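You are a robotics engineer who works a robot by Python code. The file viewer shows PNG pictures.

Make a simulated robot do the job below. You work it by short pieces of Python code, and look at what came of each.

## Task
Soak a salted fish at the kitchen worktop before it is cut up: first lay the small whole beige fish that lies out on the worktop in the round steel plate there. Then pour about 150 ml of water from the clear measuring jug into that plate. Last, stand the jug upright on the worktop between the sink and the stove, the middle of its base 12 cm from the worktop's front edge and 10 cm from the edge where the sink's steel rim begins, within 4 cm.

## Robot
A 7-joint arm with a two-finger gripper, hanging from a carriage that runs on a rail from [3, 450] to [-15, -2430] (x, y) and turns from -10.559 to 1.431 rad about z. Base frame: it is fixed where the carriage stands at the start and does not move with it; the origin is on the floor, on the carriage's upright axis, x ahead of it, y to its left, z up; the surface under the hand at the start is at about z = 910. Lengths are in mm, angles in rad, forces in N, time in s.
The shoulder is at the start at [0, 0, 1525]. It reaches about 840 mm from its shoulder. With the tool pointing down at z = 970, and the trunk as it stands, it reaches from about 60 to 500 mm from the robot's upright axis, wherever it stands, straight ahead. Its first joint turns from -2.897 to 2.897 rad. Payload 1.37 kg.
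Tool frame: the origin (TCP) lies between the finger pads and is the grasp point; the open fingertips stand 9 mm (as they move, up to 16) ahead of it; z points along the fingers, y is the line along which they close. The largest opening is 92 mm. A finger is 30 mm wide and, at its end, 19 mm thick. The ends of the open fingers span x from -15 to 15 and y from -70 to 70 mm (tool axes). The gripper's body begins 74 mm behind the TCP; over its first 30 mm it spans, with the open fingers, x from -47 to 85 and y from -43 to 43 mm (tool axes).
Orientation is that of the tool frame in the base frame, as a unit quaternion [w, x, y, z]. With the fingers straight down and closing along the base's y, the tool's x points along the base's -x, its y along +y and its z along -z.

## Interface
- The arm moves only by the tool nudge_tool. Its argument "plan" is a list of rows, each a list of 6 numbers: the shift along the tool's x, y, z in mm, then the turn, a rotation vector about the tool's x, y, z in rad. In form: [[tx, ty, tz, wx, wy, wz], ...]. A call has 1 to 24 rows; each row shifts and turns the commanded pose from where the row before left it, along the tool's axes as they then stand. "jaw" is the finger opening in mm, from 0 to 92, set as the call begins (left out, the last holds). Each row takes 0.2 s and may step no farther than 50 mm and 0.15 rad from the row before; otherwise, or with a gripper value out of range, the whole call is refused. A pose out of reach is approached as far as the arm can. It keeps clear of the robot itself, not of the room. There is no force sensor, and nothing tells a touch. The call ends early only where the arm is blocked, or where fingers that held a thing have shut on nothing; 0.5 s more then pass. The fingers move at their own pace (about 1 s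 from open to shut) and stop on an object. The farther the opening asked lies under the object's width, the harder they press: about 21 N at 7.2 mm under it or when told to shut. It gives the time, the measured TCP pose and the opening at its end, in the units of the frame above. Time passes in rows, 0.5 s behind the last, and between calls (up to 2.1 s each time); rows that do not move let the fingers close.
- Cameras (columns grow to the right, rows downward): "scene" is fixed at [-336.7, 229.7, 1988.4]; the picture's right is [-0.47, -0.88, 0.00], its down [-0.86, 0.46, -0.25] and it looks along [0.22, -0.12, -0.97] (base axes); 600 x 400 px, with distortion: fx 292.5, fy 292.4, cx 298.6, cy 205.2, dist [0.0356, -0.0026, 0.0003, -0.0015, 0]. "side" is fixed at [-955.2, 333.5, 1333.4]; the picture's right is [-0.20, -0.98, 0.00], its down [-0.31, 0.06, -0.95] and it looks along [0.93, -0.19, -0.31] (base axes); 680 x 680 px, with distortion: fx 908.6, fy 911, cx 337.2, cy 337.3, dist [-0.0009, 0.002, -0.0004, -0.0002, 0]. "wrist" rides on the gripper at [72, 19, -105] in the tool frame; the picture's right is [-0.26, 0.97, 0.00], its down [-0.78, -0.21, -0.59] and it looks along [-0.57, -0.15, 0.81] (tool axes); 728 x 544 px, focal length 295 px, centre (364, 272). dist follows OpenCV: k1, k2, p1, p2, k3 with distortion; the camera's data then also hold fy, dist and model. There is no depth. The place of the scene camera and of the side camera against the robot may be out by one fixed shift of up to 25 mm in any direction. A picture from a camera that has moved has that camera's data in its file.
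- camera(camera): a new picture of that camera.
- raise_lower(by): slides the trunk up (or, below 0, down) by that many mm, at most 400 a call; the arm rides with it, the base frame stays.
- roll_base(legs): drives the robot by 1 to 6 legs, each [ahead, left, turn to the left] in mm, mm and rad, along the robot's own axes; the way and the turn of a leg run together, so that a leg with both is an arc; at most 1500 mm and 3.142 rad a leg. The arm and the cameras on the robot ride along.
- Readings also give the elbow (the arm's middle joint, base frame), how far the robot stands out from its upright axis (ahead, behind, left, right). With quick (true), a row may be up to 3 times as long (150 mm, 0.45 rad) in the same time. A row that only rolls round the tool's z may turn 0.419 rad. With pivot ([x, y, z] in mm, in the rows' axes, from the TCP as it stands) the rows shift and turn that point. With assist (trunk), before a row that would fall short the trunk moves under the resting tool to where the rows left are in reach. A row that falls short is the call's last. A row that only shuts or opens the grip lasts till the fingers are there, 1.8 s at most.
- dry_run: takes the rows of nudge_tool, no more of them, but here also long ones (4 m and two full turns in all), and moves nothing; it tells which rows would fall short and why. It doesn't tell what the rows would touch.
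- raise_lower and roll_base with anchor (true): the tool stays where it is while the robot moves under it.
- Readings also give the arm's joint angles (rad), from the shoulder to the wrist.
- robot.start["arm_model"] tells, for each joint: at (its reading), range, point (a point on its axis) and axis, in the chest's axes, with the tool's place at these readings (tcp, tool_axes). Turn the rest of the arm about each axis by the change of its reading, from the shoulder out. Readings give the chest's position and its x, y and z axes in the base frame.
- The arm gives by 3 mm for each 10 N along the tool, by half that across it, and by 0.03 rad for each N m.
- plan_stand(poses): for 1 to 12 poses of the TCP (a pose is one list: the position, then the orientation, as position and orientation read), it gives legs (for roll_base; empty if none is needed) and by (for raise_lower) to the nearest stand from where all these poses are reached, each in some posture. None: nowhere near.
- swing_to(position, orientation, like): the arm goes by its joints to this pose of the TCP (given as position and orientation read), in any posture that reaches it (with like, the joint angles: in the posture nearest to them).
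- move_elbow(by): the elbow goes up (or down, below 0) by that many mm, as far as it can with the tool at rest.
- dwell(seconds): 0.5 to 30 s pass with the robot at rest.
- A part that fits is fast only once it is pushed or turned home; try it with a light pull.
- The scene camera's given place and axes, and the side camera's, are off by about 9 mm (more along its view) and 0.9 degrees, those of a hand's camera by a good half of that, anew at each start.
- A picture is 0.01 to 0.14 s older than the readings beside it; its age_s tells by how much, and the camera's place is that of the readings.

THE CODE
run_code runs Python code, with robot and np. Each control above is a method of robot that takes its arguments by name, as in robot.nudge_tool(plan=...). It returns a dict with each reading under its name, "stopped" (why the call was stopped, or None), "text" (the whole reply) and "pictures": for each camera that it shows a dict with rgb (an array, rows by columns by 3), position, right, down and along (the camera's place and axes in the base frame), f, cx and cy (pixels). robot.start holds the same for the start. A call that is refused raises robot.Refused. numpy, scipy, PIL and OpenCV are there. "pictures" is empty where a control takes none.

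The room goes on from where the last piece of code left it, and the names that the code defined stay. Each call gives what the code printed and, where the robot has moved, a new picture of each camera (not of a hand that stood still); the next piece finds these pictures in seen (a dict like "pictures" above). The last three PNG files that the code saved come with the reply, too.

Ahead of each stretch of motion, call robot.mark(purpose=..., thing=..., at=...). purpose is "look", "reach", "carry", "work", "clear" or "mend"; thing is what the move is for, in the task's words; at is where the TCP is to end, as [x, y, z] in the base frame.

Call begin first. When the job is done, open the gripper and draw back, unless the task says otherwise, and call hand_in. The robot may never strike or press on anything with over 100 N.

Request:
begin()

```text
The code runs in /workdir/runs/start0.
time: 0.0
position: [-83.9, 336.3, 1186.5]
orientation: [0.0, 0.0, 1.0, 0.0]
grip_width: 91.6
joint angles: [-1.991, -0.532, 1.393, 1.15, 0.0, -2.011, 1.991]
elbow: [-24.6, 56.9, 1314.8]
trunk travel left (down, up): [-564.0, 96.0]
robot x, y, heading: [2.3, 2.1, 0.002]
stands out: [286.0, 186.0, 406.0, 155.0]
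chest position: [0.4, -0.1, 1525.9]
chest axes: [[1.0, 0.0, 0.0], [0.0, 1.0, 0.0], [0.0, 0.0, 1.0]]
at 0 s; pictures: scene, wrist, side
```

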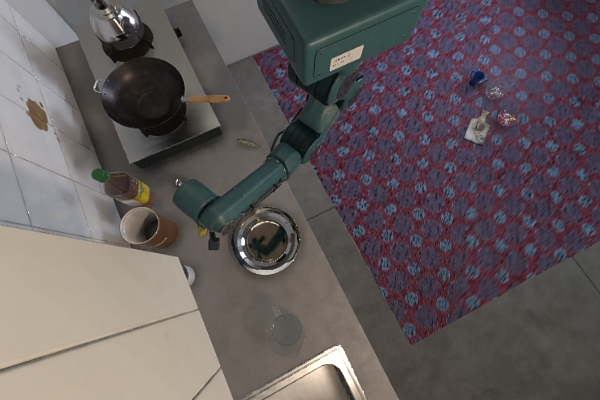

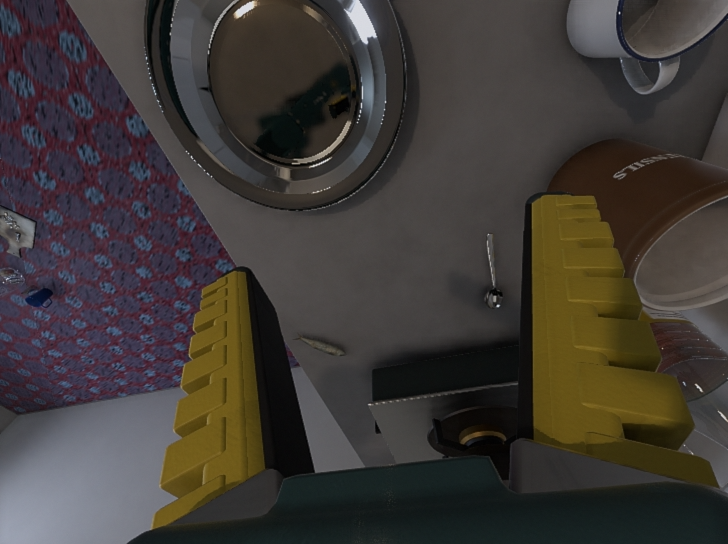

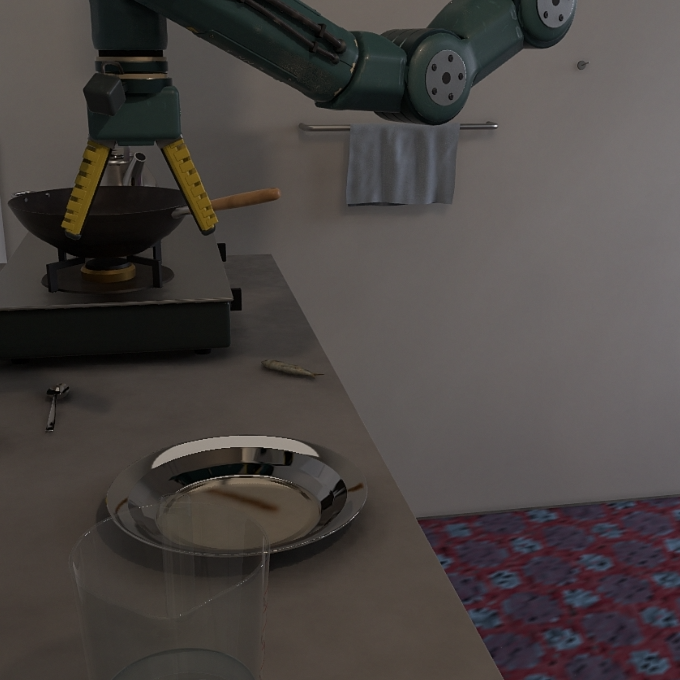

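```python
import cv2, os
from PIL import Image
S=robot.start
print(S.keys())
for k,v in S.items():
    if k!='pictures': print(k,v)
for k,p in S['pictures'].items():
    print(k,{a:(b if a!='rgb' else b.shape) for a,b in p.items()})
def crop(p,box,s,name,gain=1.0,grid=None):
    im=Image.fromarray(p['rgb']).crop(box)
    im=im.resize((int(im.width*s),int(im.height*s)),Image.BICUBIC)
    a=np.array(im).astype(float)
    a=np.clip(a*gain,0,255).astype(np.uint8)
    if grid:
        for x in range((box[0]//grid+1)*grid,box[2],grid):
            X=int((x+.5-box[0])*s); cv2.line(a,(X,0),(X,8),(255,255,0),1); cv2.putText(a,str(x),(X-12,20),0,0.38,(255,255,0),1)
        for y in range((box[1]//grid+1)*grid,box[3],grid):
            Y=int((y+.5-box[1])*s); cv2.line(a,(0,Y),(8,Y),(255,255,0),1); cv2.putText(a,str(y),(10,Y+4),0,0.38,(255,255,0),1)
    Image.fromarray(a).save(name)
P=S['pictures']
crop(P['scene'],(210,270,390,400),6,'a.png',1.5,10)
crop(P['side'],(40,440,340,680),3.5,'b.png',1.8,20)
crop(P['scene'],(170,100,350,290),5,'c.png',1.4,10)
```

```text
dict_keys(['stopped', 'text', 'time', 'position', 'orientation', 'grip_width', 'joint angles', 'elbow', 'trunk travel left (down, up)', 'robot x, y, heading', 'stands out', 'chest position', 'chest axes', 'pictures', 'arm_model'])
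stopped None
text time: 0.0
position: [-83.9, 336.3, 1186.5]
orientation: [0.0, 0.0, 1.0, 0.0]
grip_width: 91.6
joint angles: [-1.991, -0.532, 1.393, 1.15, 0.0, -2.011, 1.991]
elbow: [-24.6, 56.9, 1314.8]
trunk travel left (down, up): [-564.0, 96.0]
robot x, y, heading: [2.3, 2.1, 0.002]
stands out: [286.0, 186.0, 406.0, 155.0]
chest position: [0.4, -0.1, 1525.9]
chest axes: [[1.0, 0.0, 0.0], [0.0, 1.0, 0.0], [0.0, 0.0, 1.0]]
time 0.0
position [-83.9, 336.3, 1186.5]
orientation [0.0, 0.0, 1.0, 0.0]
grip_width 91.6
joint angles [-1.991, -0.532, 1.393, 1.15, 0.0, -2.011, 1.991]
elbow [-24.6, 56.9, 1314.8]
trunk travel left (down, up) [-564.0, 96.0]
robot x, y, heading [2.3, 2.1, 0.002]
stands out [286.0, 186.0, 406.0, 155.0]
chest position [0.4, -0.1, 1525.9]
chest axes [[1.0, 0.0, 0.0], [0.0, 1.0, 0.0], [0.0, 0.0, 1.0]]
arm_model {'at': [-1.99194, -0.53302, 1.39295, 1.15017, 0.0, -2.0101, 1.99194], 'range': [[-2.86234, 2.86234], [-1.15192, 2.16421], [-0.45379, 1.65806], [0.03491, 2.56563], [-2.86234, 2.86234], [-2.00713, 2.00713], [-3.00197, 3.00197]], 'point': [[0.0, 0.0, 98.3], [0.0, 0.0, 0.0], [32.4, -72.3, -134.2], [-25.3, 56.4, -209.4], [-65.8, 147.0, -201.5], [-84.0, 335.2, -117.2], [-84.0, 335.2, -187.2]], 'axis': [[0.0, 0.0, -1.0], [0.9126, 0.4089, 0.0], [0.9126, 0.4089, 0.0], [0.9126, 0.4089, 0.0], [-0.37, 0.826, 0.4253], [0.9126, 0.4088, 0.0001], [0.0001, 0.0, -1.0]], 'slides': [False, False, False, False, False, False, False], 'tcp': [-84.0, 335.3, -340.2], 'tool_axes': [[-1.0, 0.0, -0.0001], [0.0, 1.0, 0.0], [0.0001, 0.0, -1.0]]}
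scene {'position': array([-336.7,  229.7, 1988.4]), 'right': array([-0.4704, -0.8825,  0.    ]), 'down': array([-0.8555,  0.456 , -0.2455]), 'along': array([ 0.2167, -0.1155, -0.9694]), 'f': 292.5, 'cx': 298.6, 'cy': 205.2, 'fy': 292.4, 'dist': array([ 0.0356, -0.0026,  0.0003, -0.0015,  0.    ]), 'model': 'radial', 'age_s': 0.108, 'rgb': (400, 600, 3)}
wrist {'position': array([-153.9,  354.4, 1289. ]), 'right': array([ 2.628e-01,  9.649e-01, -6.000e-04]), 'down': array([ 0.7795, -0.2119,  0.5895]), 'along': array([ 0.5686, -0.1554, -0.8078]), 'f': 294.6, 'cx': 364.0, 'cy': 272.0, 'age_s': 0.086, 'rgb': (544, 728, 3)}
side {'position': array([-955.2,  333.5, 1333.4]), 'right': array([-0.1956, -0.9807,  0.    ]), 'down': array([-0.3082,  0.0615, -0.9493]), 'along': array([ 0.931 , -0.1857, -0.3143]), 'f': 908.6, 'cx': 337.2, 'cy': 337.3, 'fy': 911.0, 'dist': array([-0.0009,  0.002 , -0.0004, -0.0002,  0.    ]), 'model': 'radial', 'age_s': 0.112, 'rgb': (680, 680, 3)}
at 0 s; pictures: a.png, b.png, c.png
```

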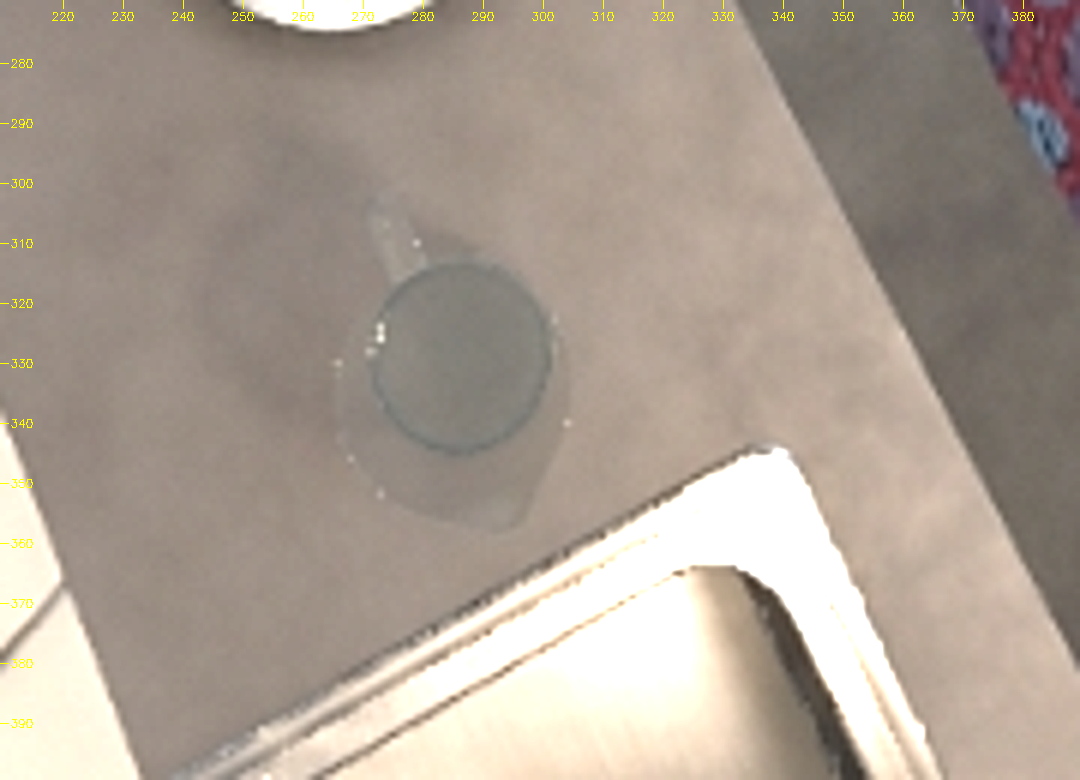

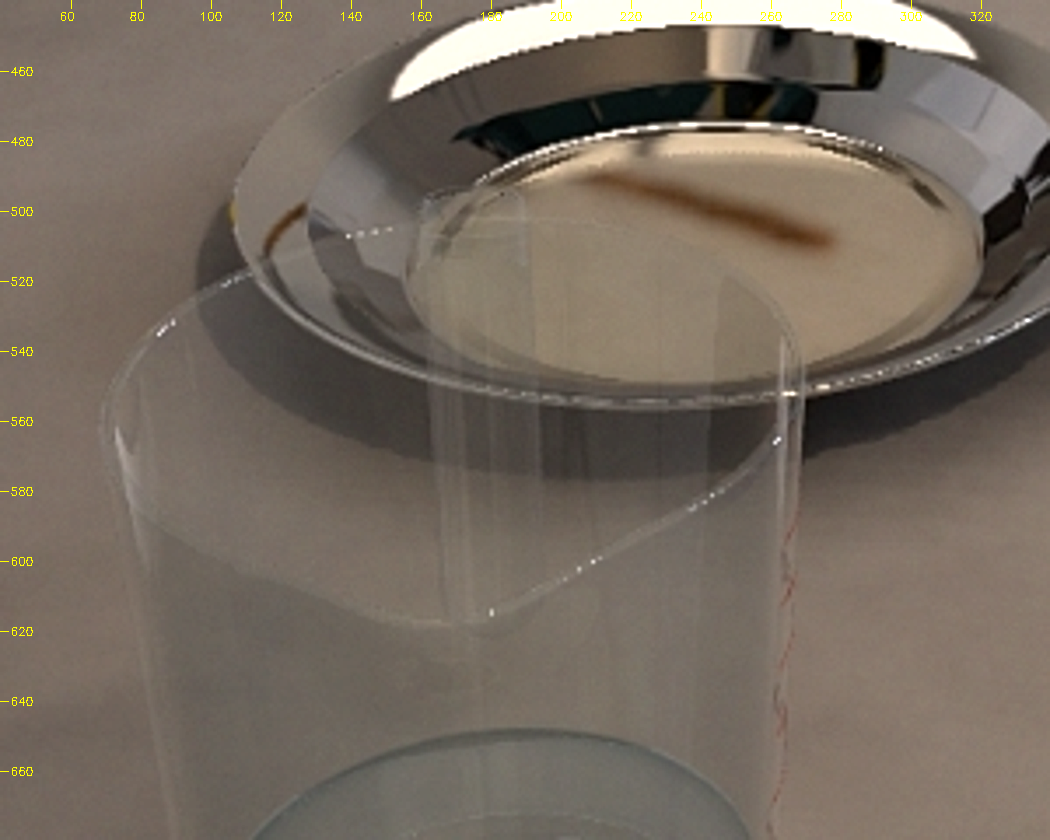

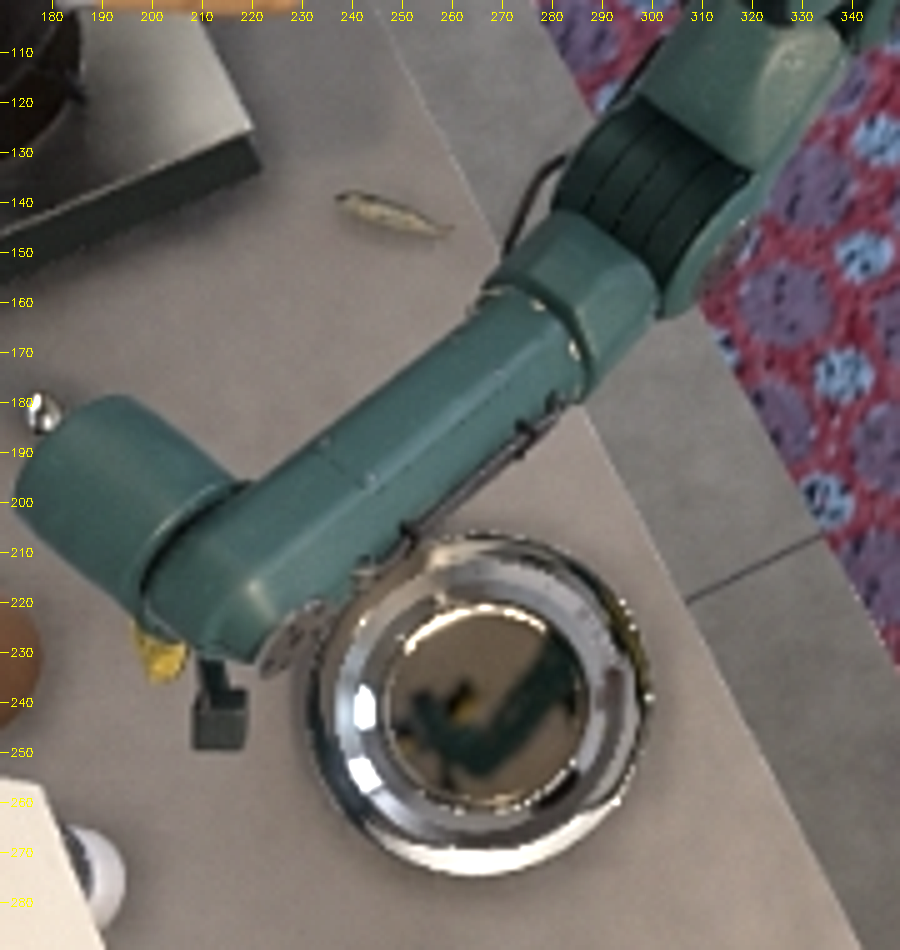

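```python
from scipy.spatial.transform import Rotation as Rot
from scipy.optimize import least_squares
np.set_printoptions(precision=3,suppress=True,linewidth=150)
def KD(p):
    K=np.array([[p['f'],0,p['cx']],[0,p.get('fy',p['f']),p['cy']],[0,0,1.]]); return K,np.array(p.get('dist',np.zeros(5)),float)
def ray(p,u,v):
    K,D=KD(p); x,y=cv2.undistortPoints(np.array([[[u,v]]],float),K,D)[0,0]
    d=x*np.array(p['right'])+y*np.array(p['down'])+np.array(p['along']); return np.array(p['position'],float),d/np.linalg.norm(d)
def onz(p,u,v,z=910):
    o,d=ray(p,u,v); return o+d*(z-o[2])/d[2]
def proj(p,X):
    X=np.atleast_2d(np.array(X,float))-np.array(p['position']); R=np.array([p['right'],p['down'],p['along']])
    K,D=KD(p); return cv2.projectPoints((X@R.T).reshape(-1,1,3),np.zeros(3),np.zeros(3),K,D)[0].reshape(-1,2)
def tri(obs):
    A=np.zeros((3,3));b=np.zeros(3);rs=[ray(*o) for o in obs]
    for o,d in rs:
        M=np.eye(3)-np.outer(d,d);A+=M;b+=M@o
    X=np.linalg.solve(A,b); return X,[round(float(np.linalg.norm(np.cross(X-o,d))),1) for o,d in rs]
sc,sd,wr=P['scene'],P['side'],P['wrist']
print('fish head',onz(sc,237,139.5,915),onz(sd,262,363,915),onz(wr,345,353,915), tri([(sc,237,139.5),(sd,262,363),(wr,345,353)]))
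print('fish tail',onz(sc,260,146,915),onz(sd,323,375,915),onz(wr,294,337,915), tri([(sc,260,146),(sd,323,375),(wr,294,337)]))
print('plate',onz(sc,266.5,241,912),onz(sd,238,512,912),onz(wr,284,78,912))
print('edge sc',onz(sc,248,110),onz(sc,307,219),onz(sc,332,270),onz(sc,389.5,380))
print('edge sd',onz(sd,272,255),onz(sd,416,518),onz(sd,503,679))
print('edge wr',onz(wr,68,0),onz(wr,235,262),onz(wr,360,460))
print('sink',onz(sc,240,397),onz(sc,290,370),onz(sc,332,345),onz(sc,366,399))
print('jug water',onz(sc,286,329,950))
print('spout',tri([(sc,294,358),(sd,163,618)]))
print('handle',tri([(sc,273,302),(sd,175,493)]))
print('spoon',tri([(sc,178,182),(sd,58,391),(wr,494,298)]))
print('stove corner',tri([(sc,219.5,125),(sd,232,299),(wr,369,403)]))
crop(wr,(270,300,400,400),8,'a.png',1.8,10)
crop(sd,(240,340,350,400),9,'b.png',1.8,10)
crop(sd,(40,0,300,260),4,'c.png',1.8,20)
```

```text
fish head [258.244 191.479 915.   ] [196.03  207.398 915.   ] [289.779 194.593 915.   ] (array([281.266, 194.026, 895.729]), [11.3, 11.9, 20.2])
fish tail [190.088 122.916 915.   ] [134.979 134.909 915.   ] [220.405 116.274 915.   ] (array([209.385, 119.382, 898.401]), [10.1, 11.5, 20.0])
plate [-160.455  269.477  912.   ] [-196.904  276.77   912.   ] [-158.97   266.794  912.   ]
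edge sc [359.808  94.556 910.   ] [-157.715   98.524  910.   ] [-364.248  108.232  910.   ] [-754.526  115.702  910.   ]
edge sd [847.073 109.548 910.   ] [-236.802  115.693  910.   ] [-462.975  117.764  910.   ]
edge wr [-270.322   93.809  910.   ] [ 41.687  93.022 910.   ] [779.086  87.69  910.   ]
sink [-568.861  566.27   910.   ] [-577.069  389.437  910.   ] [-577.403  230.14   910.   ] [-764.641  211.682  910.   ]
jug water [-455.839  339.862  950.   ]
spout (array([-526.849,  344.957, 1035.924]), [1.0, 1.0])
handle (array([-359.024,  332.852, 1022.197]), [0.6, 0.6])
spoon (array([221.756, 477.584, 892.516]), [9.4, 6.6, 14.8])
stove corner (array([313.275, 231.8  , 987.388]), [10.3, 14.1, 21.0])
at 0 s; pictures: a.png, b.png, c.png
```

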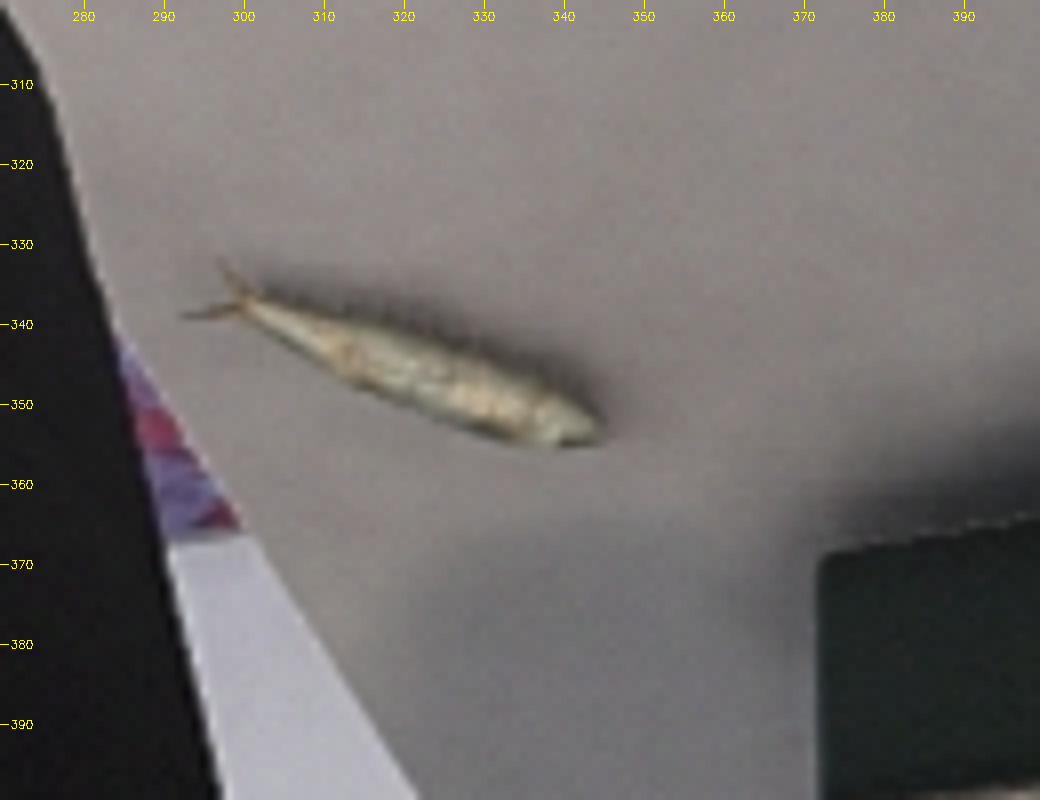

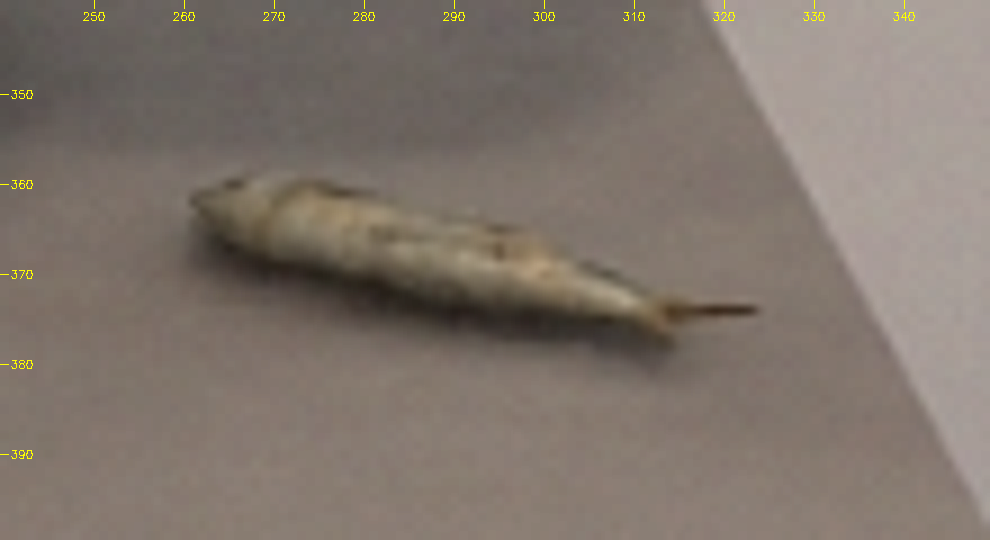

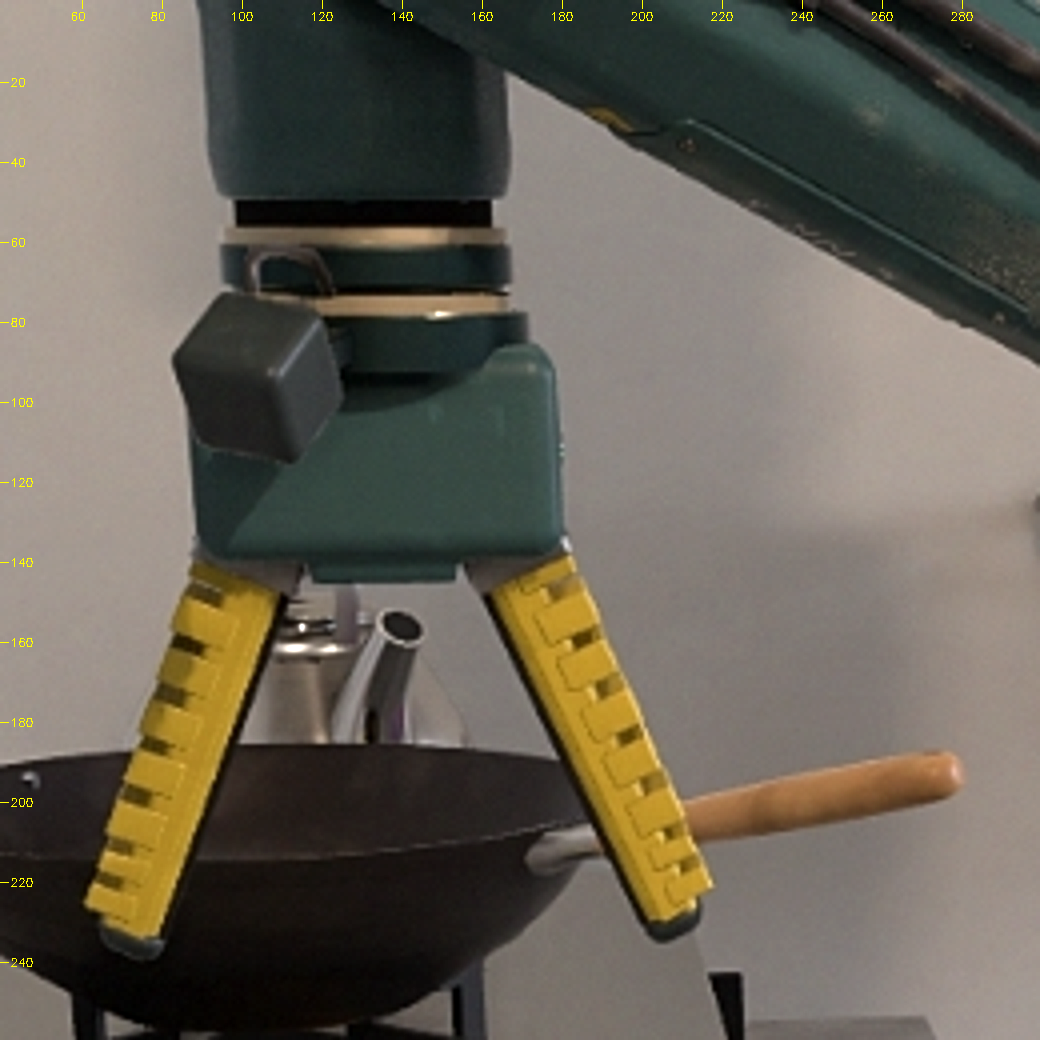

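```python
t=np.array(S['position'])
for nm,X in [('tcp',t),('tipL',t+[0,58,-9]),('tipR',t+[0,-58,-9]),('cam',wr['position']),('body',t+[0,0,74]),('j6',np.array([-84,335.2,1525.9-117.2])),('elbow',S['elbow'])]:
    print(nm,proj(sd,X),proj(sc,X))
print([m for m in dir(robot) if not m.startswith('_')])
r=robot.camera(camera='wrist'); print(r['text']); print({a:b for a,b in r['pictures']['wrist'].items() if a!='rgb'})
crop(sc,(0,0,600,400),2,'a.png',1.2,50)
crop(wr,(0,0,728,544),1.6,'b.png',1.6,50)
crop(sd,(0,0,680,680),1.6,'c.png',1.6,50)
```

```text
tcp [[153.525 200.196]] [[222.333 215.656]]
tipL [[ 90.911 211.902]] [[204.077 225.895]]
tipR [[215.785 207.558]] [[241.811 206.945]]
cam [[124.147  91.971]] [[216.692 235.342]]
body [[148.384 119.562]] [[214.975 209.538]]
j6 [[138.457 -56.297]] [[195.427 192.684]]
elbow [[424.98   54.962]] [[300.823 133.829]]
['Refused', 'start']
taken
{'position': array([-153.9,  354.4, 1289. ]), 'right': array([ 0.263,  0.965, -0.001]), 'down': array([ 0.779, -0.212,  0.59 ]), 'along': array([ 0.569, -0.155, -0.808]), 'f': 294.6, 'cx': 364.0, 'cy': 272.0, 'age_s': 0.086}
at 0 s; pictures: a.png, b.png, c.png
```

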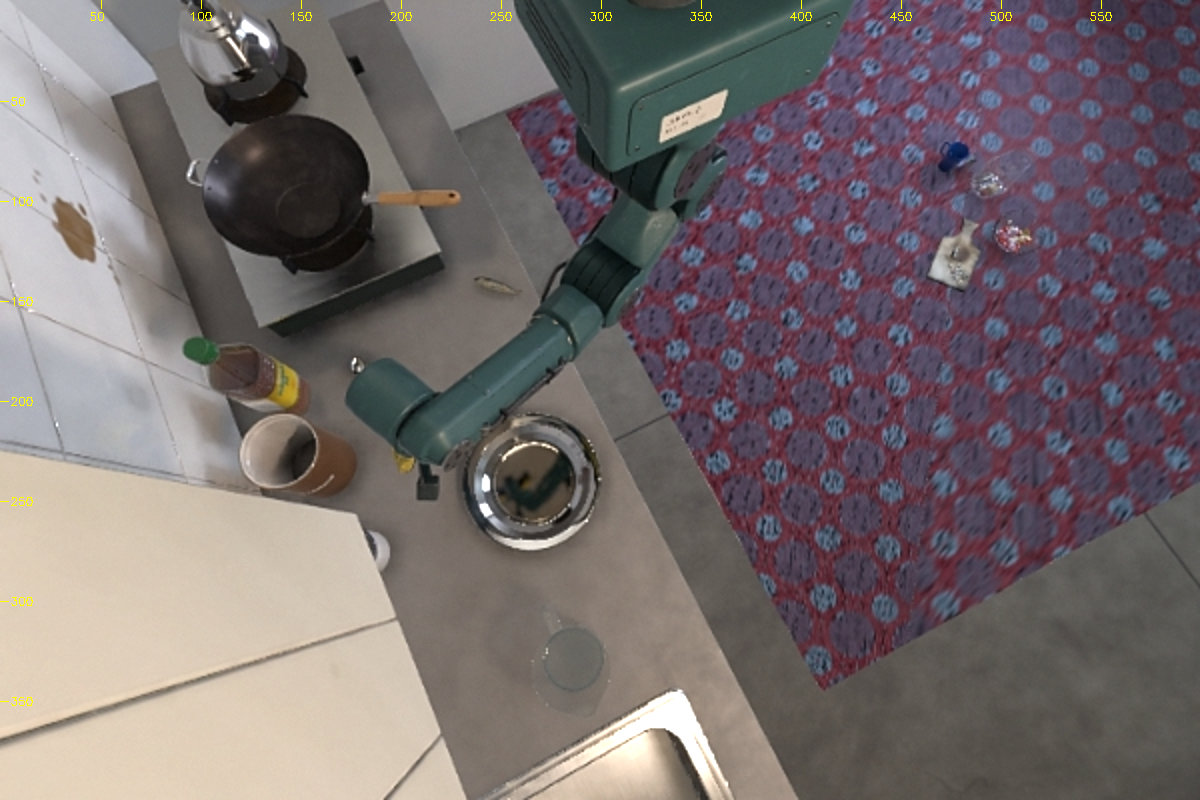

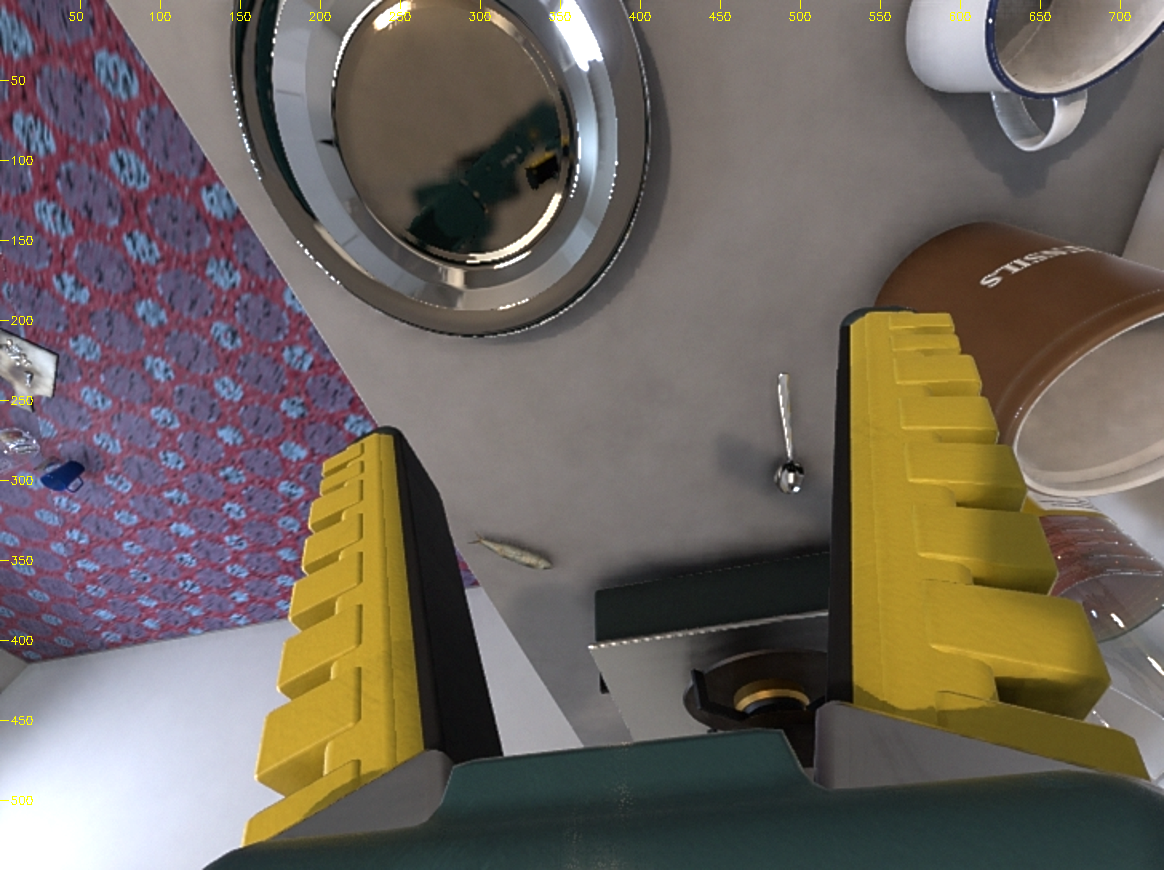

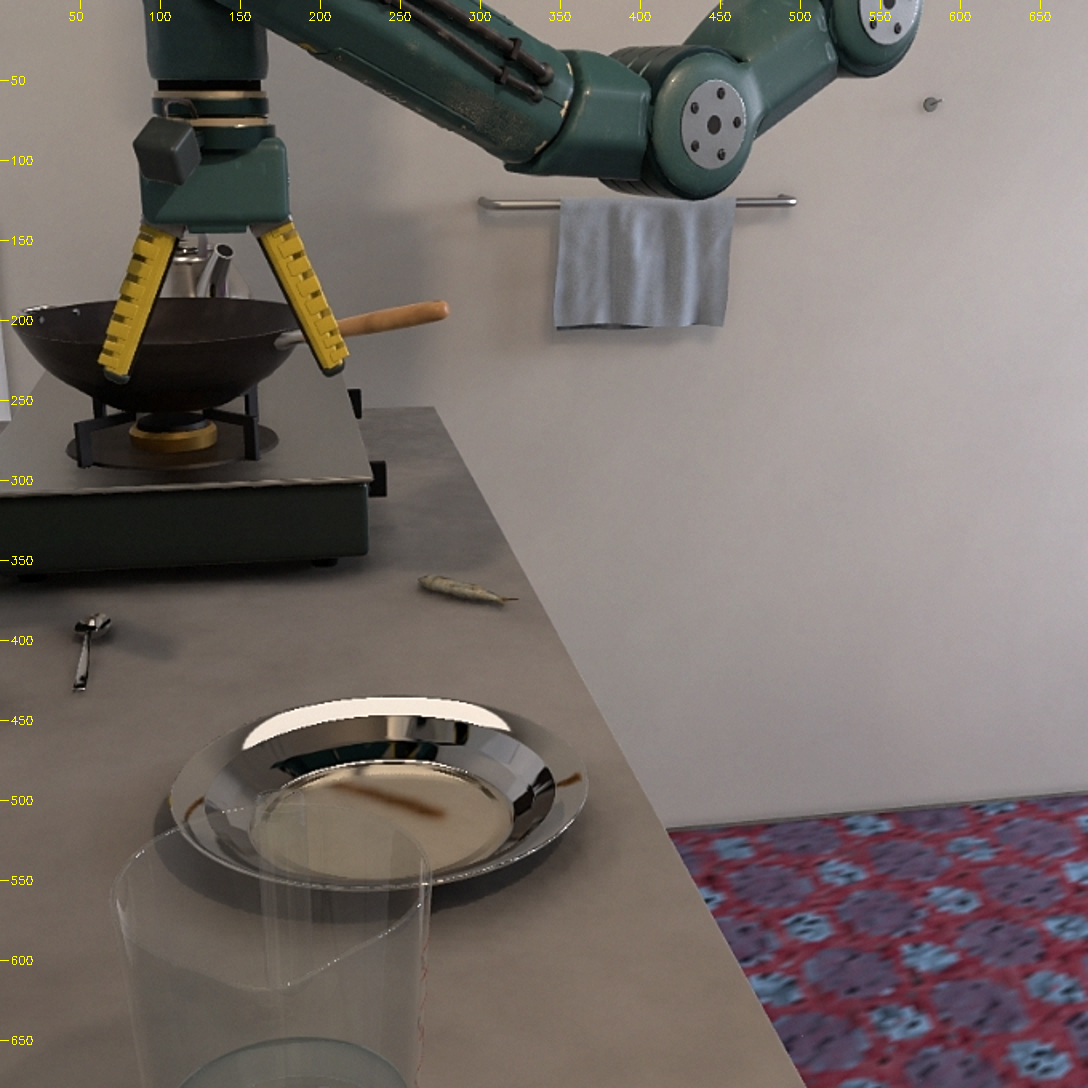

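```python
def mosaic(items,name,s=8,h=20,gain=1.6,cols=4):
    tiles=[]
    for p,u,v in items:
        u=int(round(u));v=int(round(v))
        im=Image.fromarray(p['rgb']).crop((u-h,v-h,u+h,v+h)).resize((2*h*s,2*h*s),Image.BICUBIC)
        a=np.clip(np.array(im)*float(gain),0,255).astype(np.uint8)
        for x in range(u-h+1,u+h):
            if x%5==0:
                X=int((x+.5-(u-h))*s); cv2.line(a,(X,0),(X,6),(255,255,0),1)
                if x%10==0: cv2.putText(a,str(x),(X-12,18),0,0.38,(255,255,0),1)
        for y in range(v-h+1,v+h):
            if y%5==0:
                Y=int((y+.5-(v-h))*s); cv2.line(a,(0,Y),(6,Y),(255,255,0),1)
                if y%10==0: cv2.putText(a,str(y),(8,Y+4),0,0.38,(255,255,0),1)
        tiles.append(a)
    while len(tiles)%cols: tiles.append(tiles[0]*0)
    Image.fromarray(np.vstack([np.hstack(tiles[i:i+cols]) for i in range(0,len(tiles),cols)])).save(name)
mosaic([(sc,219,125),(sd,232,299),(wr,372,410),(sc,248,143),(sc,178,182),(sd,58,391),(wr,494,298),(sd,50,428),(wr,490,236),(sc,192,10),(sd,272,255),(sd,270,195)],'a.png')
mosaic([(sc,225,99),(sc,210,238),(sd,446,78),(sc,316,148),(sd,556,10),(sc,352,86),(sc,227,228),(sc,178,32),(sd,222,252),(sd,52,270),(wr,436,425),(sc,145,133)],'b.png')
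print(tri([(sc,229,99),(sd,279,193)]))
```

```text
(array([ 285.242,  163.652, 1128.283]), [4.0, 4.0])
at 0 s; pictures: a.png, b.png
```

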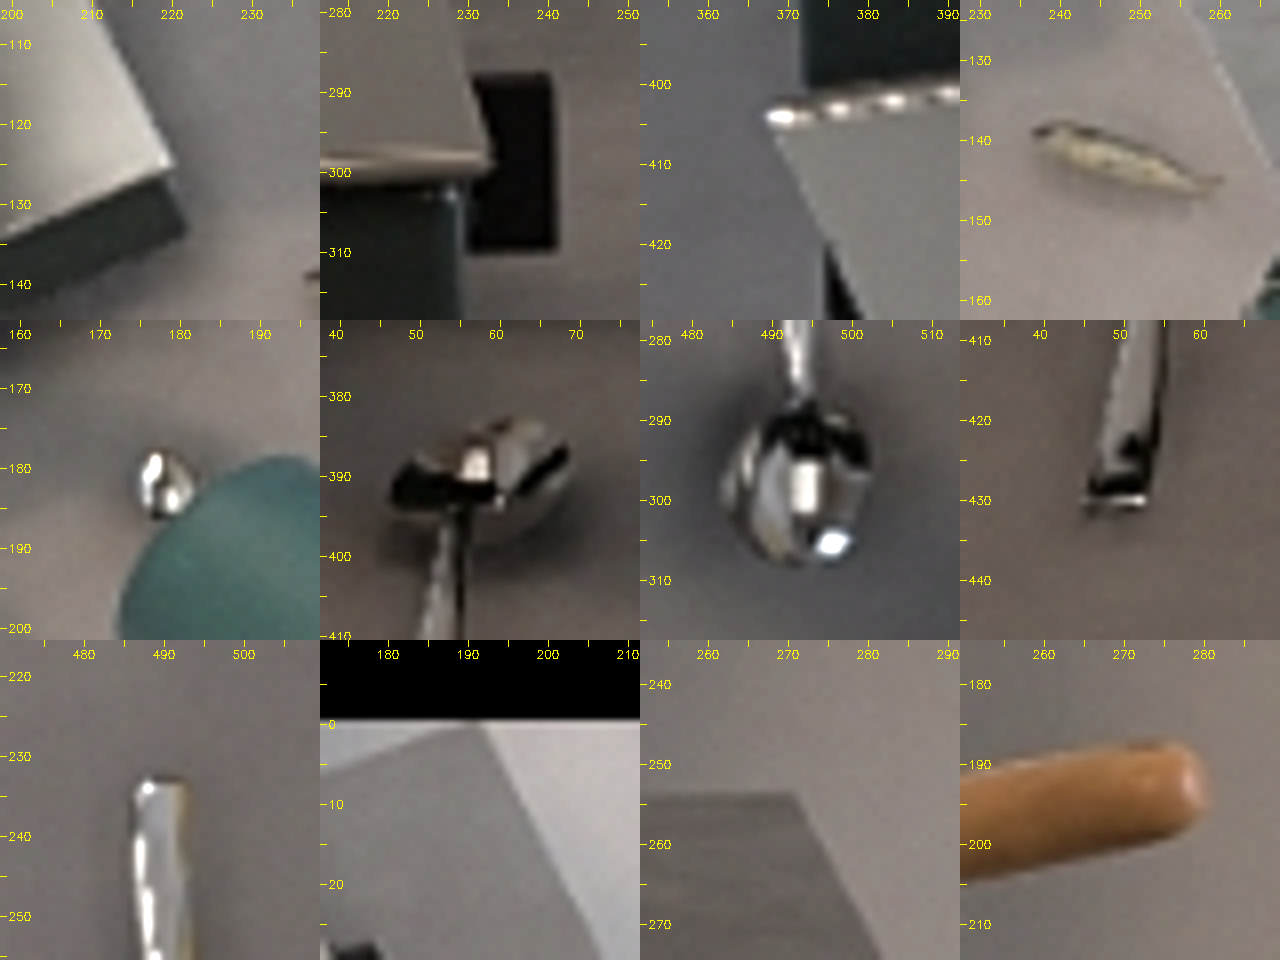

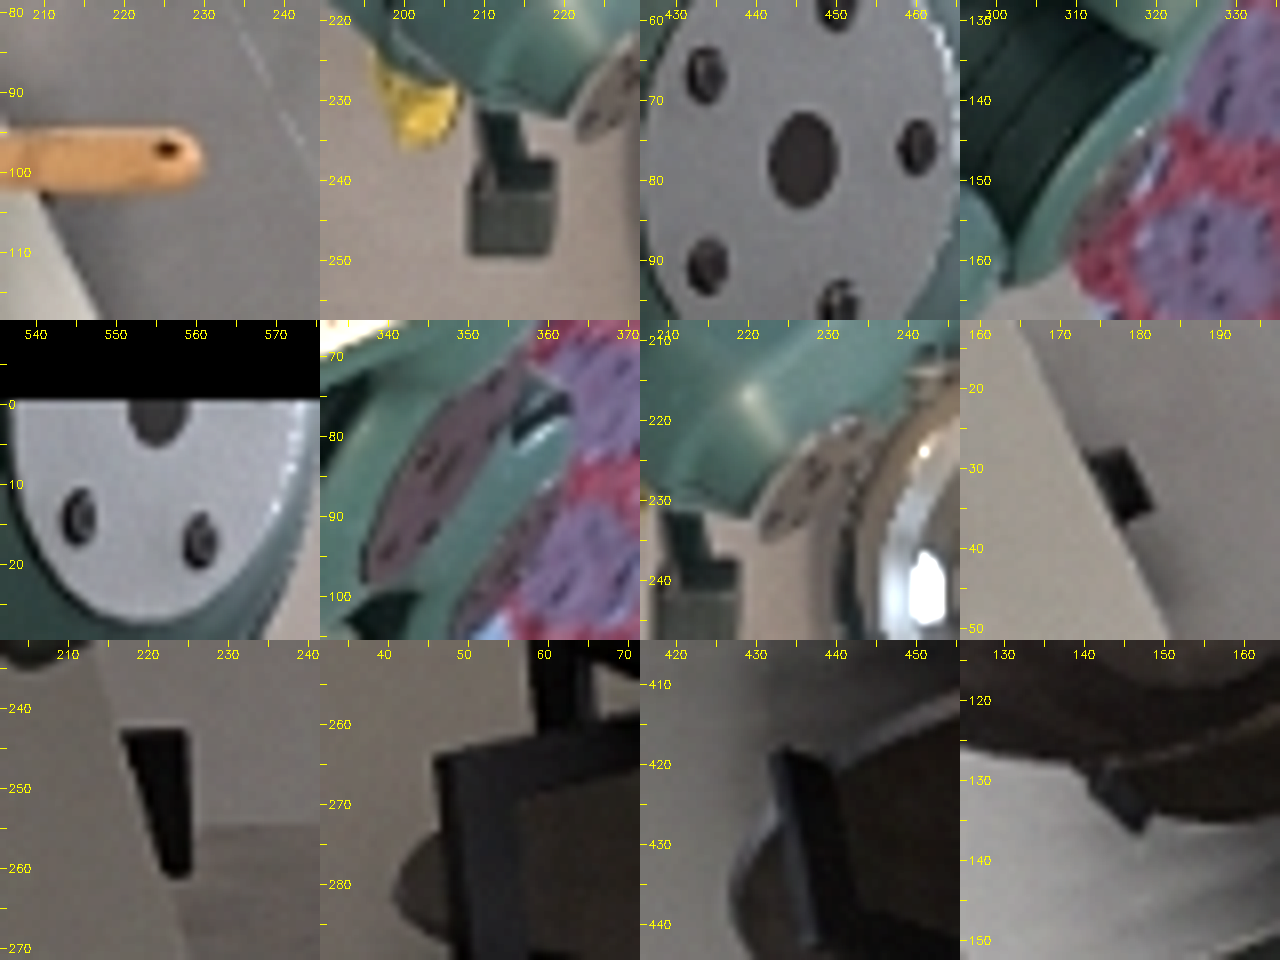

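```python
def q2R(q): return Rot.from_quat([q[1],q[2],q[3],q[0]]).as_matrix()
def R2q(R):
    q=Rot.from_matrix(R).as_quat(); return [float(q[3]),float(q[0]),float(q[1]),float(q[2])]
def corr(p,d):
    # d: shift (cam axes), rotvec (cam axes)
    R=np.array([p['right'],p['down'],p['along']],float).T
    R2=R@Rot.from_rotvec(d[3:6]).as_matrix()
    o=dict(p); o['position']=np.array(p['position'],float)+R@d[:3]; o['right'],o['down'],o['along']=R2.T; return o
V={'sc':sc,'sd':sd,'w0':wr}
pts={ # name: obs
'stove':{'sc':(219.7,125.3),'sd':(232.7,299),'w0':(367.5,404)},
'head':{'sc':(236.5,139),'sd':(261,362),'w0':(345,354)},
'fork':{'sc':(257,145.7),'sd':(313.5,374.3),'w0':(300,337)},
'spoonb':{'sc':(178.3,182),'sd':(57.5,388.5),'w0':(493,298.5)},
'spoone':{'sd':(49.3,430.5),'w0':(489.6,232.4)},
'corner':{'sc':(191.5,-0.5),'sd':(270.6,253.6)},
'wok':{'sc':(229,98.3),'sd':(279,193)},
'e4':{'sc':(314,151.5),'sd':(445.8,77.4)},
'e3':{'sc':(346,84.5),'sd':(555.3,0)},
'e6':{'sc':(228,227.3)},
'spout':{'sc':(294,358),'sd':(163,618)},
'tipmid':{'sd':(140.6,235.5)},
'flange':{'sd':(131,60)},
'camb':{'sc':(213.3,243.5),'sd':(104,94)},
}
ch=np.array(S['chest position']);am=S['arm_model'];ax=np.array(am['axis'][1])
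def edge_pts(p,a,b,n=12,w=5):
    g=cv2.GaussianBlur(p['rgb'].astype(np.float32),(0,0),0.8);a=np.array(a,float);b=np.array(b,float)
    d=(b-a)/np.linalg.norm(b-a);nn=np.array([-d[1],d[0]]);out=[]
    from scipy.ndimage import map_coordinates as mc
    s=np.arange(-w,w+.01,.1)
    for t in np.linspace(0,1,n):
        c=a+(b-a)*t;prof=0
        for k in range(-4,5):
            xy=c+k*d+s[:,None]*nn
            prof=prof+np.stack([mc(g[...,i],[xy[:,1],xy[:,0]],order=3,mode='nearest',prefilter=False) for i in range(3)],1)
        gr=np.linalg.norm(np.gradient(prof,axis=0),axis=1);out.append(c+s[gr.argmax()]*nn)
    return np.array(out)
edges={'sc':np.vstack([edge_pts(sc,(290,187),(396,393),8,3),edge_pts(sc,(196,8),(222,56),3,3)]),'sd':edge_pts(sd,(277,265),(498,670),10),'w0':np.vstack([edge_pts(wr,(74,10),(228,252),8)])}
for k,e in edges.items(): print(k,np.array([onz(V[k],*u)[:2] for u in e]).T)
def BA(pts,edges,V,extra=None,verbose=True):
    names=list(pts)
    X0=[]
    for n in names:
        ob=[(V[k],*uv) for k,uv in pts[n].items()]
        X0.append(tri(ob)[0] if len(ob)>1 else (lambda o,d:o+d*800)(*ray(*ob[0])))
    x0=np.r_[np.zeros(21),910,93,-0.00625,np.ravel(X0)]
    def unpack(x):
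        C={}
        for k,p in V.items():
            if k.startswith('w'): C[k]=corr(p,x[12:18])
            else:
                C[k]=corr(p,x[0:6] if k.startswith('sc') else x[6:12]); C[k]['position']=C[k]['position']+x[18:21]
        return C,dict(zip(names,x[24:].reshape(-1,3)))
    def res(x):
        C,X=unpack(x);r=[]
        r+=list(x[0:3]/[4,4,8])+list(x[3:6]/.01)+list(x[6:9]/[4,4,8])+list(x[9:12]/.01)+list(x[12:15]/[2.5,2.5,4])+list(x[15:18]/.0055)+list(x[18:21]/12)
        r+=[(x[21]-910)/3,(x[23]+.00625)/.002]
        for n in names:
            for k,uv in pts[n].items(): r+=list((proj(C[k],X[n])[0]-uv)/(0.5 if k.startswith('sc') else 1.0)/(3 if n in('spout','camb','wok','spoonb') else 1))
        for k,e in edges.items():
            for u in e:
                Y=onz(C[k],*u,x[21]); r.append((Y[1]-x[22]-x[23]*Y[0])/2.5)
        for n,i in(('e3',2),('e4',3),('e6',5)):
            r+=list(np.cross(X[n]-ch-am['point'][i],ax)/1.5)
        r+=list((X['tipmid']-(t0+[-5,0,-9]))/[6,1,2]); r+=list((X['flange']-(t0+[0,0,150]))/[1,1,30])
        r+=[(X['corner'][2]-x[21])/.5,(X['corner'][1]-x[22]-x[23]*X['corner'][0])/1,(X['head'][2]-x[21]-7)/3,(X['spoone'][2]-x[21]-2)/2,(X['fork'][2]-x[21]-6)/3]
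        if extra: r+=list(extra(x,C,X))
        return np.array(r)
    s=least_squares(res,x0,loss='soft_l1',x_scale='jac');C,X=unpack(s.x)
    if verbose:
        print('cost',s.cost,len(s.fun),'max',np.abs(s.fun).max());print(s.x[:6],s.x[6:12],s.x[12:18],s.x[18:24],sep='\n')
        for n in names: print(n,X[n],{k:np.round(proj(C[k],X[n])[0]-uv,1).tolist() for k,uv in pts[n].items()})
    return s.x,C,X
t0=np.array(S['position'])
xb,C,X=BA(pts,edges,V)
```

```text
sc [[ -15.989 -145.729 -268.99  -385.938 -496.755 -601.715 -701.006 -794.991  924.962  782.265  644.693]
 [  98.341  101.887  105.217  108.337  111.607  113.987  116.869  118.918   77.387   81.077   84.173]]
sd [[ 760.251  448.817  224.693   55.955  -75.772 -181.139 -267.036 -339.376 -400.57  -453.088]
 [ 111.168  112.699  114.114  115.18   116.135  116.569  116.12   116.669  116.964  117.217]]
w0 [[-262.863 -235.452 -204.866 -170.52  -131.648  -87.349  -36.372   22.919]
 [  91.778   91.68    91.571   91.449   91.17    91.002   90.809   90.584]]
cost 31.205303194920653 130 max 12.723791393149327
[ 1.325  0.657  1.737  0.002 -0.007 -0.016]
[-0.203 -2.237  6.393  0.011 -0.003 -0.006]
[-3.73  -0.642 14.175  0.003 -0.011  0.002]
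[  8.153 -14.141  10.769 912.277  91.186  -0.006]
stove [ 307.908  224.122 1004.13 ] {'sc': [-0.1, -0.1], 'sd': [-0.1, -0.3], 'w0': [-0.3, -0.7]}
head [275.942 189.25  918.474] {'sc': [-0.0, -0.0], 'sd': [-0.1, -0.2], 'w0': [-0.2, -0.2]}
fork [210.961 125.604 918.557] {'sc': [0.7, -0.1], 'sd': [-0.8, 0.2], 'w0': [-0.0, 0.3]}
spoonb [207.314 460.822 921.681] {'sc': [0.6, 0.2], 'sd': [-0.0, 0.5], 'w0': [0.8, 1.3]}
spoone [ 85.685 459.628 915.229] {'sd': [-0.3, 0.3], 'w0': [-0.3, 0.2]}
corner [1001.678   84.97   912.295] {'sc': [-0.1, -0.0], 'sd': [0.4, 0.3]}
wok [ 286.051  157.85  1154.993] {'sc': [-0.3, 0.1], 'sd': [0.5, 0.0]}
e4 [ -66.355   39.683 1316.41 ] {'sc': [-0.4, -0.2], 'sd': [1.2, 0.1]}
e3 [  19.35   -89.227 1392.029] {'sc': [0.4, 0.3], 'sd': [-12.7, -0.2]}
e6 [-170.862  296.305 1408.705] {'sc': [0.0, -0.0]}
spout [-516.602  328.221 1055.736] {'sc': [-0.2, 0.1], 'sd': [0.2, 0.0]}
tipmid [ -90.012  336.796 1177.07 ] {'sd': [0.4, -0.1]}
flange [ -83.9    336.282 1332.061] {'sd': [-0.0, -0.0]}
camb [-163.23   357.148 1307.026] {'sc': [-0.3, 0.1], 'sd': [0.4, 0.0]}
at 0 s; pictures: none, as the robot has not moved
```

```python
pts['e3']={'sd':(555.3,0)}
xb,C,X=BA(pts,edges,V)
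from scipy.interpolate import CubicSpline, PchipInterpolator
def Rtool(az,pitch,roll=0):
    # fingers point to azimuth az, pitch below horizontal (deg); tool x (camera side) up / forward
    a,p=np.radians([az,pitch]);h=np.array([np.cos(a),np.sin(a),0]);u=np.array([0,0,1.])
    z=h*np.cos(p)-u*np.sin(p);x=h*np.sin(p)+u*np.cos(p)
    return np.array([x,np.cross(z,x),z]).T@Rot.from_rotvec([0,0,np.radians(roll)]).as_matrix()
cur={'p':np.array(S['position']),'R':q2R(S['orientation'])}
def to_rows(poses,p=None,R=None):
    p=cur['p'] if p is None else p;R=cur['R'] if R is None else R;rows=[]
    for p2,R2 in poses:
        rows.append([float(v) for v in np.r_[R.T@(p2-p),Rot.from_matrix(R.T@R2).as_rotvec()]]);p,R=p2,R2
    return rows
def ease(n,a=.25):
    t=(np.arange(n)+.5)/n;v=np.minimum(1,np.minimum(t,1-t)/a);return np.cumsum(v)/v.sum()
def line(p2,R2,n,p=None,R=None,via=None):
    p=cur['p'] if p is None else p;R=cur['R'] if R is None else R;p2=np.array(p2,float)
    w=Rot.from_matrix(R.T@R2).as_rotvec();cp=[p]+[np.array(v,float) for v in (via or [])]+[p2]
    def bez(s):
        c=list(cp)
        while len(c)>1: c=[a*(1-s)+b*s for a,b in zip(c,c[1:])]
        return c[0]
    return [(bez(s),R@Rot.from_rotvec(w*s).as_matrix()) for s in ease(n)]
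def stat(rows):
    a=np.array(rows);print(len(a),'rows; max step',np.linalg.norm(a[:,:3],axis=1).max().round(1),np.linalg.norm(a[:,3:],axis=1).max().round(3))
log=[]
def upd(r):
    cur['p']=np.array(r['position'],float);cur['R']=q2R(r['orientation']);cur['r']=r;log.append(r);print(r['text']);return r
def go(poses,**k):
    rows=to_rows(poses);stat(rows);return upd(robot.nudge_tool(plan=rows,**k))
Rf=Rtool(225,110);print(Rf)
g=np.array([248,161,930.]);pre=g-Rf[:,2]*100
ps=line(pre,Rf,12)+line(g,Rf,5,pre,Rf)
rows=to_rows(ps);stat(rows)
print(robot.dry_run(plan=rows)['text'])
```

```text
cost 10.784192108105067 128 max 3.303586835823995
[ 0.024 -0.562 -1.064  0.003 -0.006 -0.017]
[ 0.727 -0.656  0.884  0.011 -0.003 -0.003]
[-3.387 -0.381 13.214  0.003 -0.01   0.003]
[  6.998 -14.477  11.881 910.434  90.087  -0.006]
stove [ 312.272  223.678 1002.698] {'sc': [-0.1, -0.2], 'sd': [-0.2, -0.3], 'w0': [-0.3, -0.7]}
head [280.199 188.597 916.213] {'sc': [-0.0, -0.0], 'sd': [-0.1, -0.3], 'w0': [-0.2, -0.1]}
fork [214.689 124.314 916.131] {'sc': [0.8, -0.0], 'sd': [-0.7, 0.1], 'w0': [-0.0, 0.3]}
spoonb [210.578 462.42  920.069] {'sc': [0.4, 0.4], 'sd': [0.1, 0.6], 'w0': [0.7, 1.4]}
spoone [ 87.642 461.369 913.587] {'sd': [-0.2, 0.4], 'w0': [-0.2, 0.3]}
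corner [1010.672   83.643  910.448] {'sc': [-0.1, 0.0], 'sd': [0.3, 0.2]}
wok [ 289.904  156.749 1154.775] {'sc': [-0.1, 0.0], 'sd': [0.2, 0.0]}
e4 [ -65.467   38.035 1317.04 ] {'sc': [0.0, 0.0], 'sd': [-0.0, 0.2]}
e3 [ -13.087  -92.969 1391.565] {'sd': [-0.0, -0.1]}
e6 [-169.5    296.894 1408.704] {'sc': [0.0, -0.0]}
spout [-517.403  328.779 1053.159] {'sc': [-0.3, 0.1], 'sd': [0.2, 0.0]}
tipmid [ -89.623  336.872 1177.314] {'sd': [0.5, -0.1]}
flange [ -83.897  336.134 1333.679] {'sd': [-0.1, 0.0]}
camb [-162.277  357.35  1308.411] {'sc': [-0.1, 0.1], 'sd': [0.2, 0.0]}
[[-0.664 -0.707  0.242]
 [-0.664  0.707  0.242]
 [-0.342  0.    -0.94 ]]
17 rows; max step 44.6 0.095
every row is in reach
at 0 s; pictures: scene, wrist, side
```

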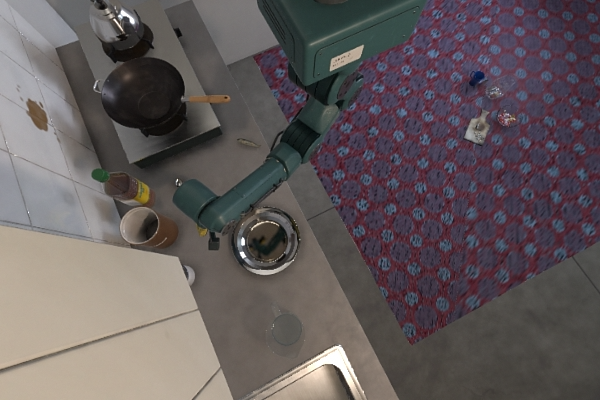

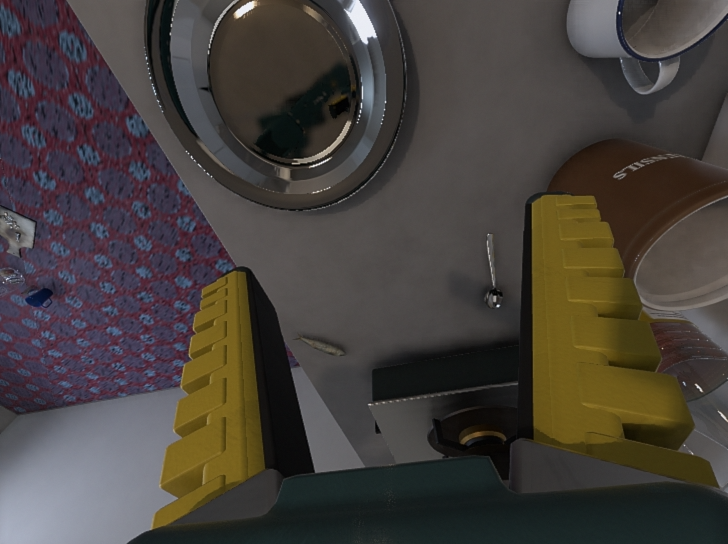

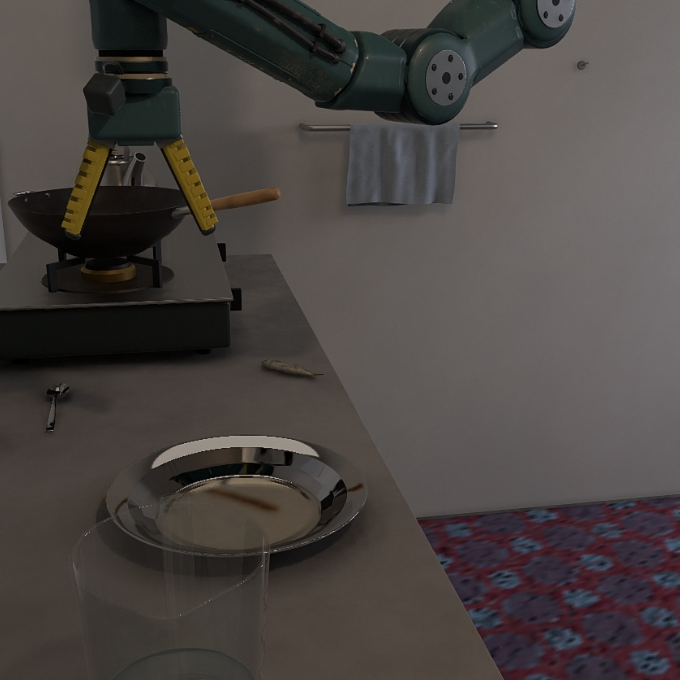

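```python
g=np.array([251,160,930.]);pre=g-Rf[:,2]*75
robot.mark(purpose='reach',thing='small whole beige fish',at=g.tolist())
r=go(line(pre,Rf,13,via=[pre-Rf[:,2]*70]),jaw=50)
```

```text
13 rows; max step 64.8 0.088
Traceback (most recent call last):
  File "code7", line 4, in <module>
    r=go(line(pre,Rf,13,via=[pre-Rf[:,2]*70]),jaw=50)
  File "code6", line 32, in go
    rows=to_rows(poses);stat(rows);return upd(robot.nudge_tool(plan=rows,**k))
                                              ~~~~~~~~~~~~~~~~^^^^^^^^^^^^^^^
Refused: row 3 steps farther than a row can; nothing moved
at 0 s; pictures: scene, wrist, side
```

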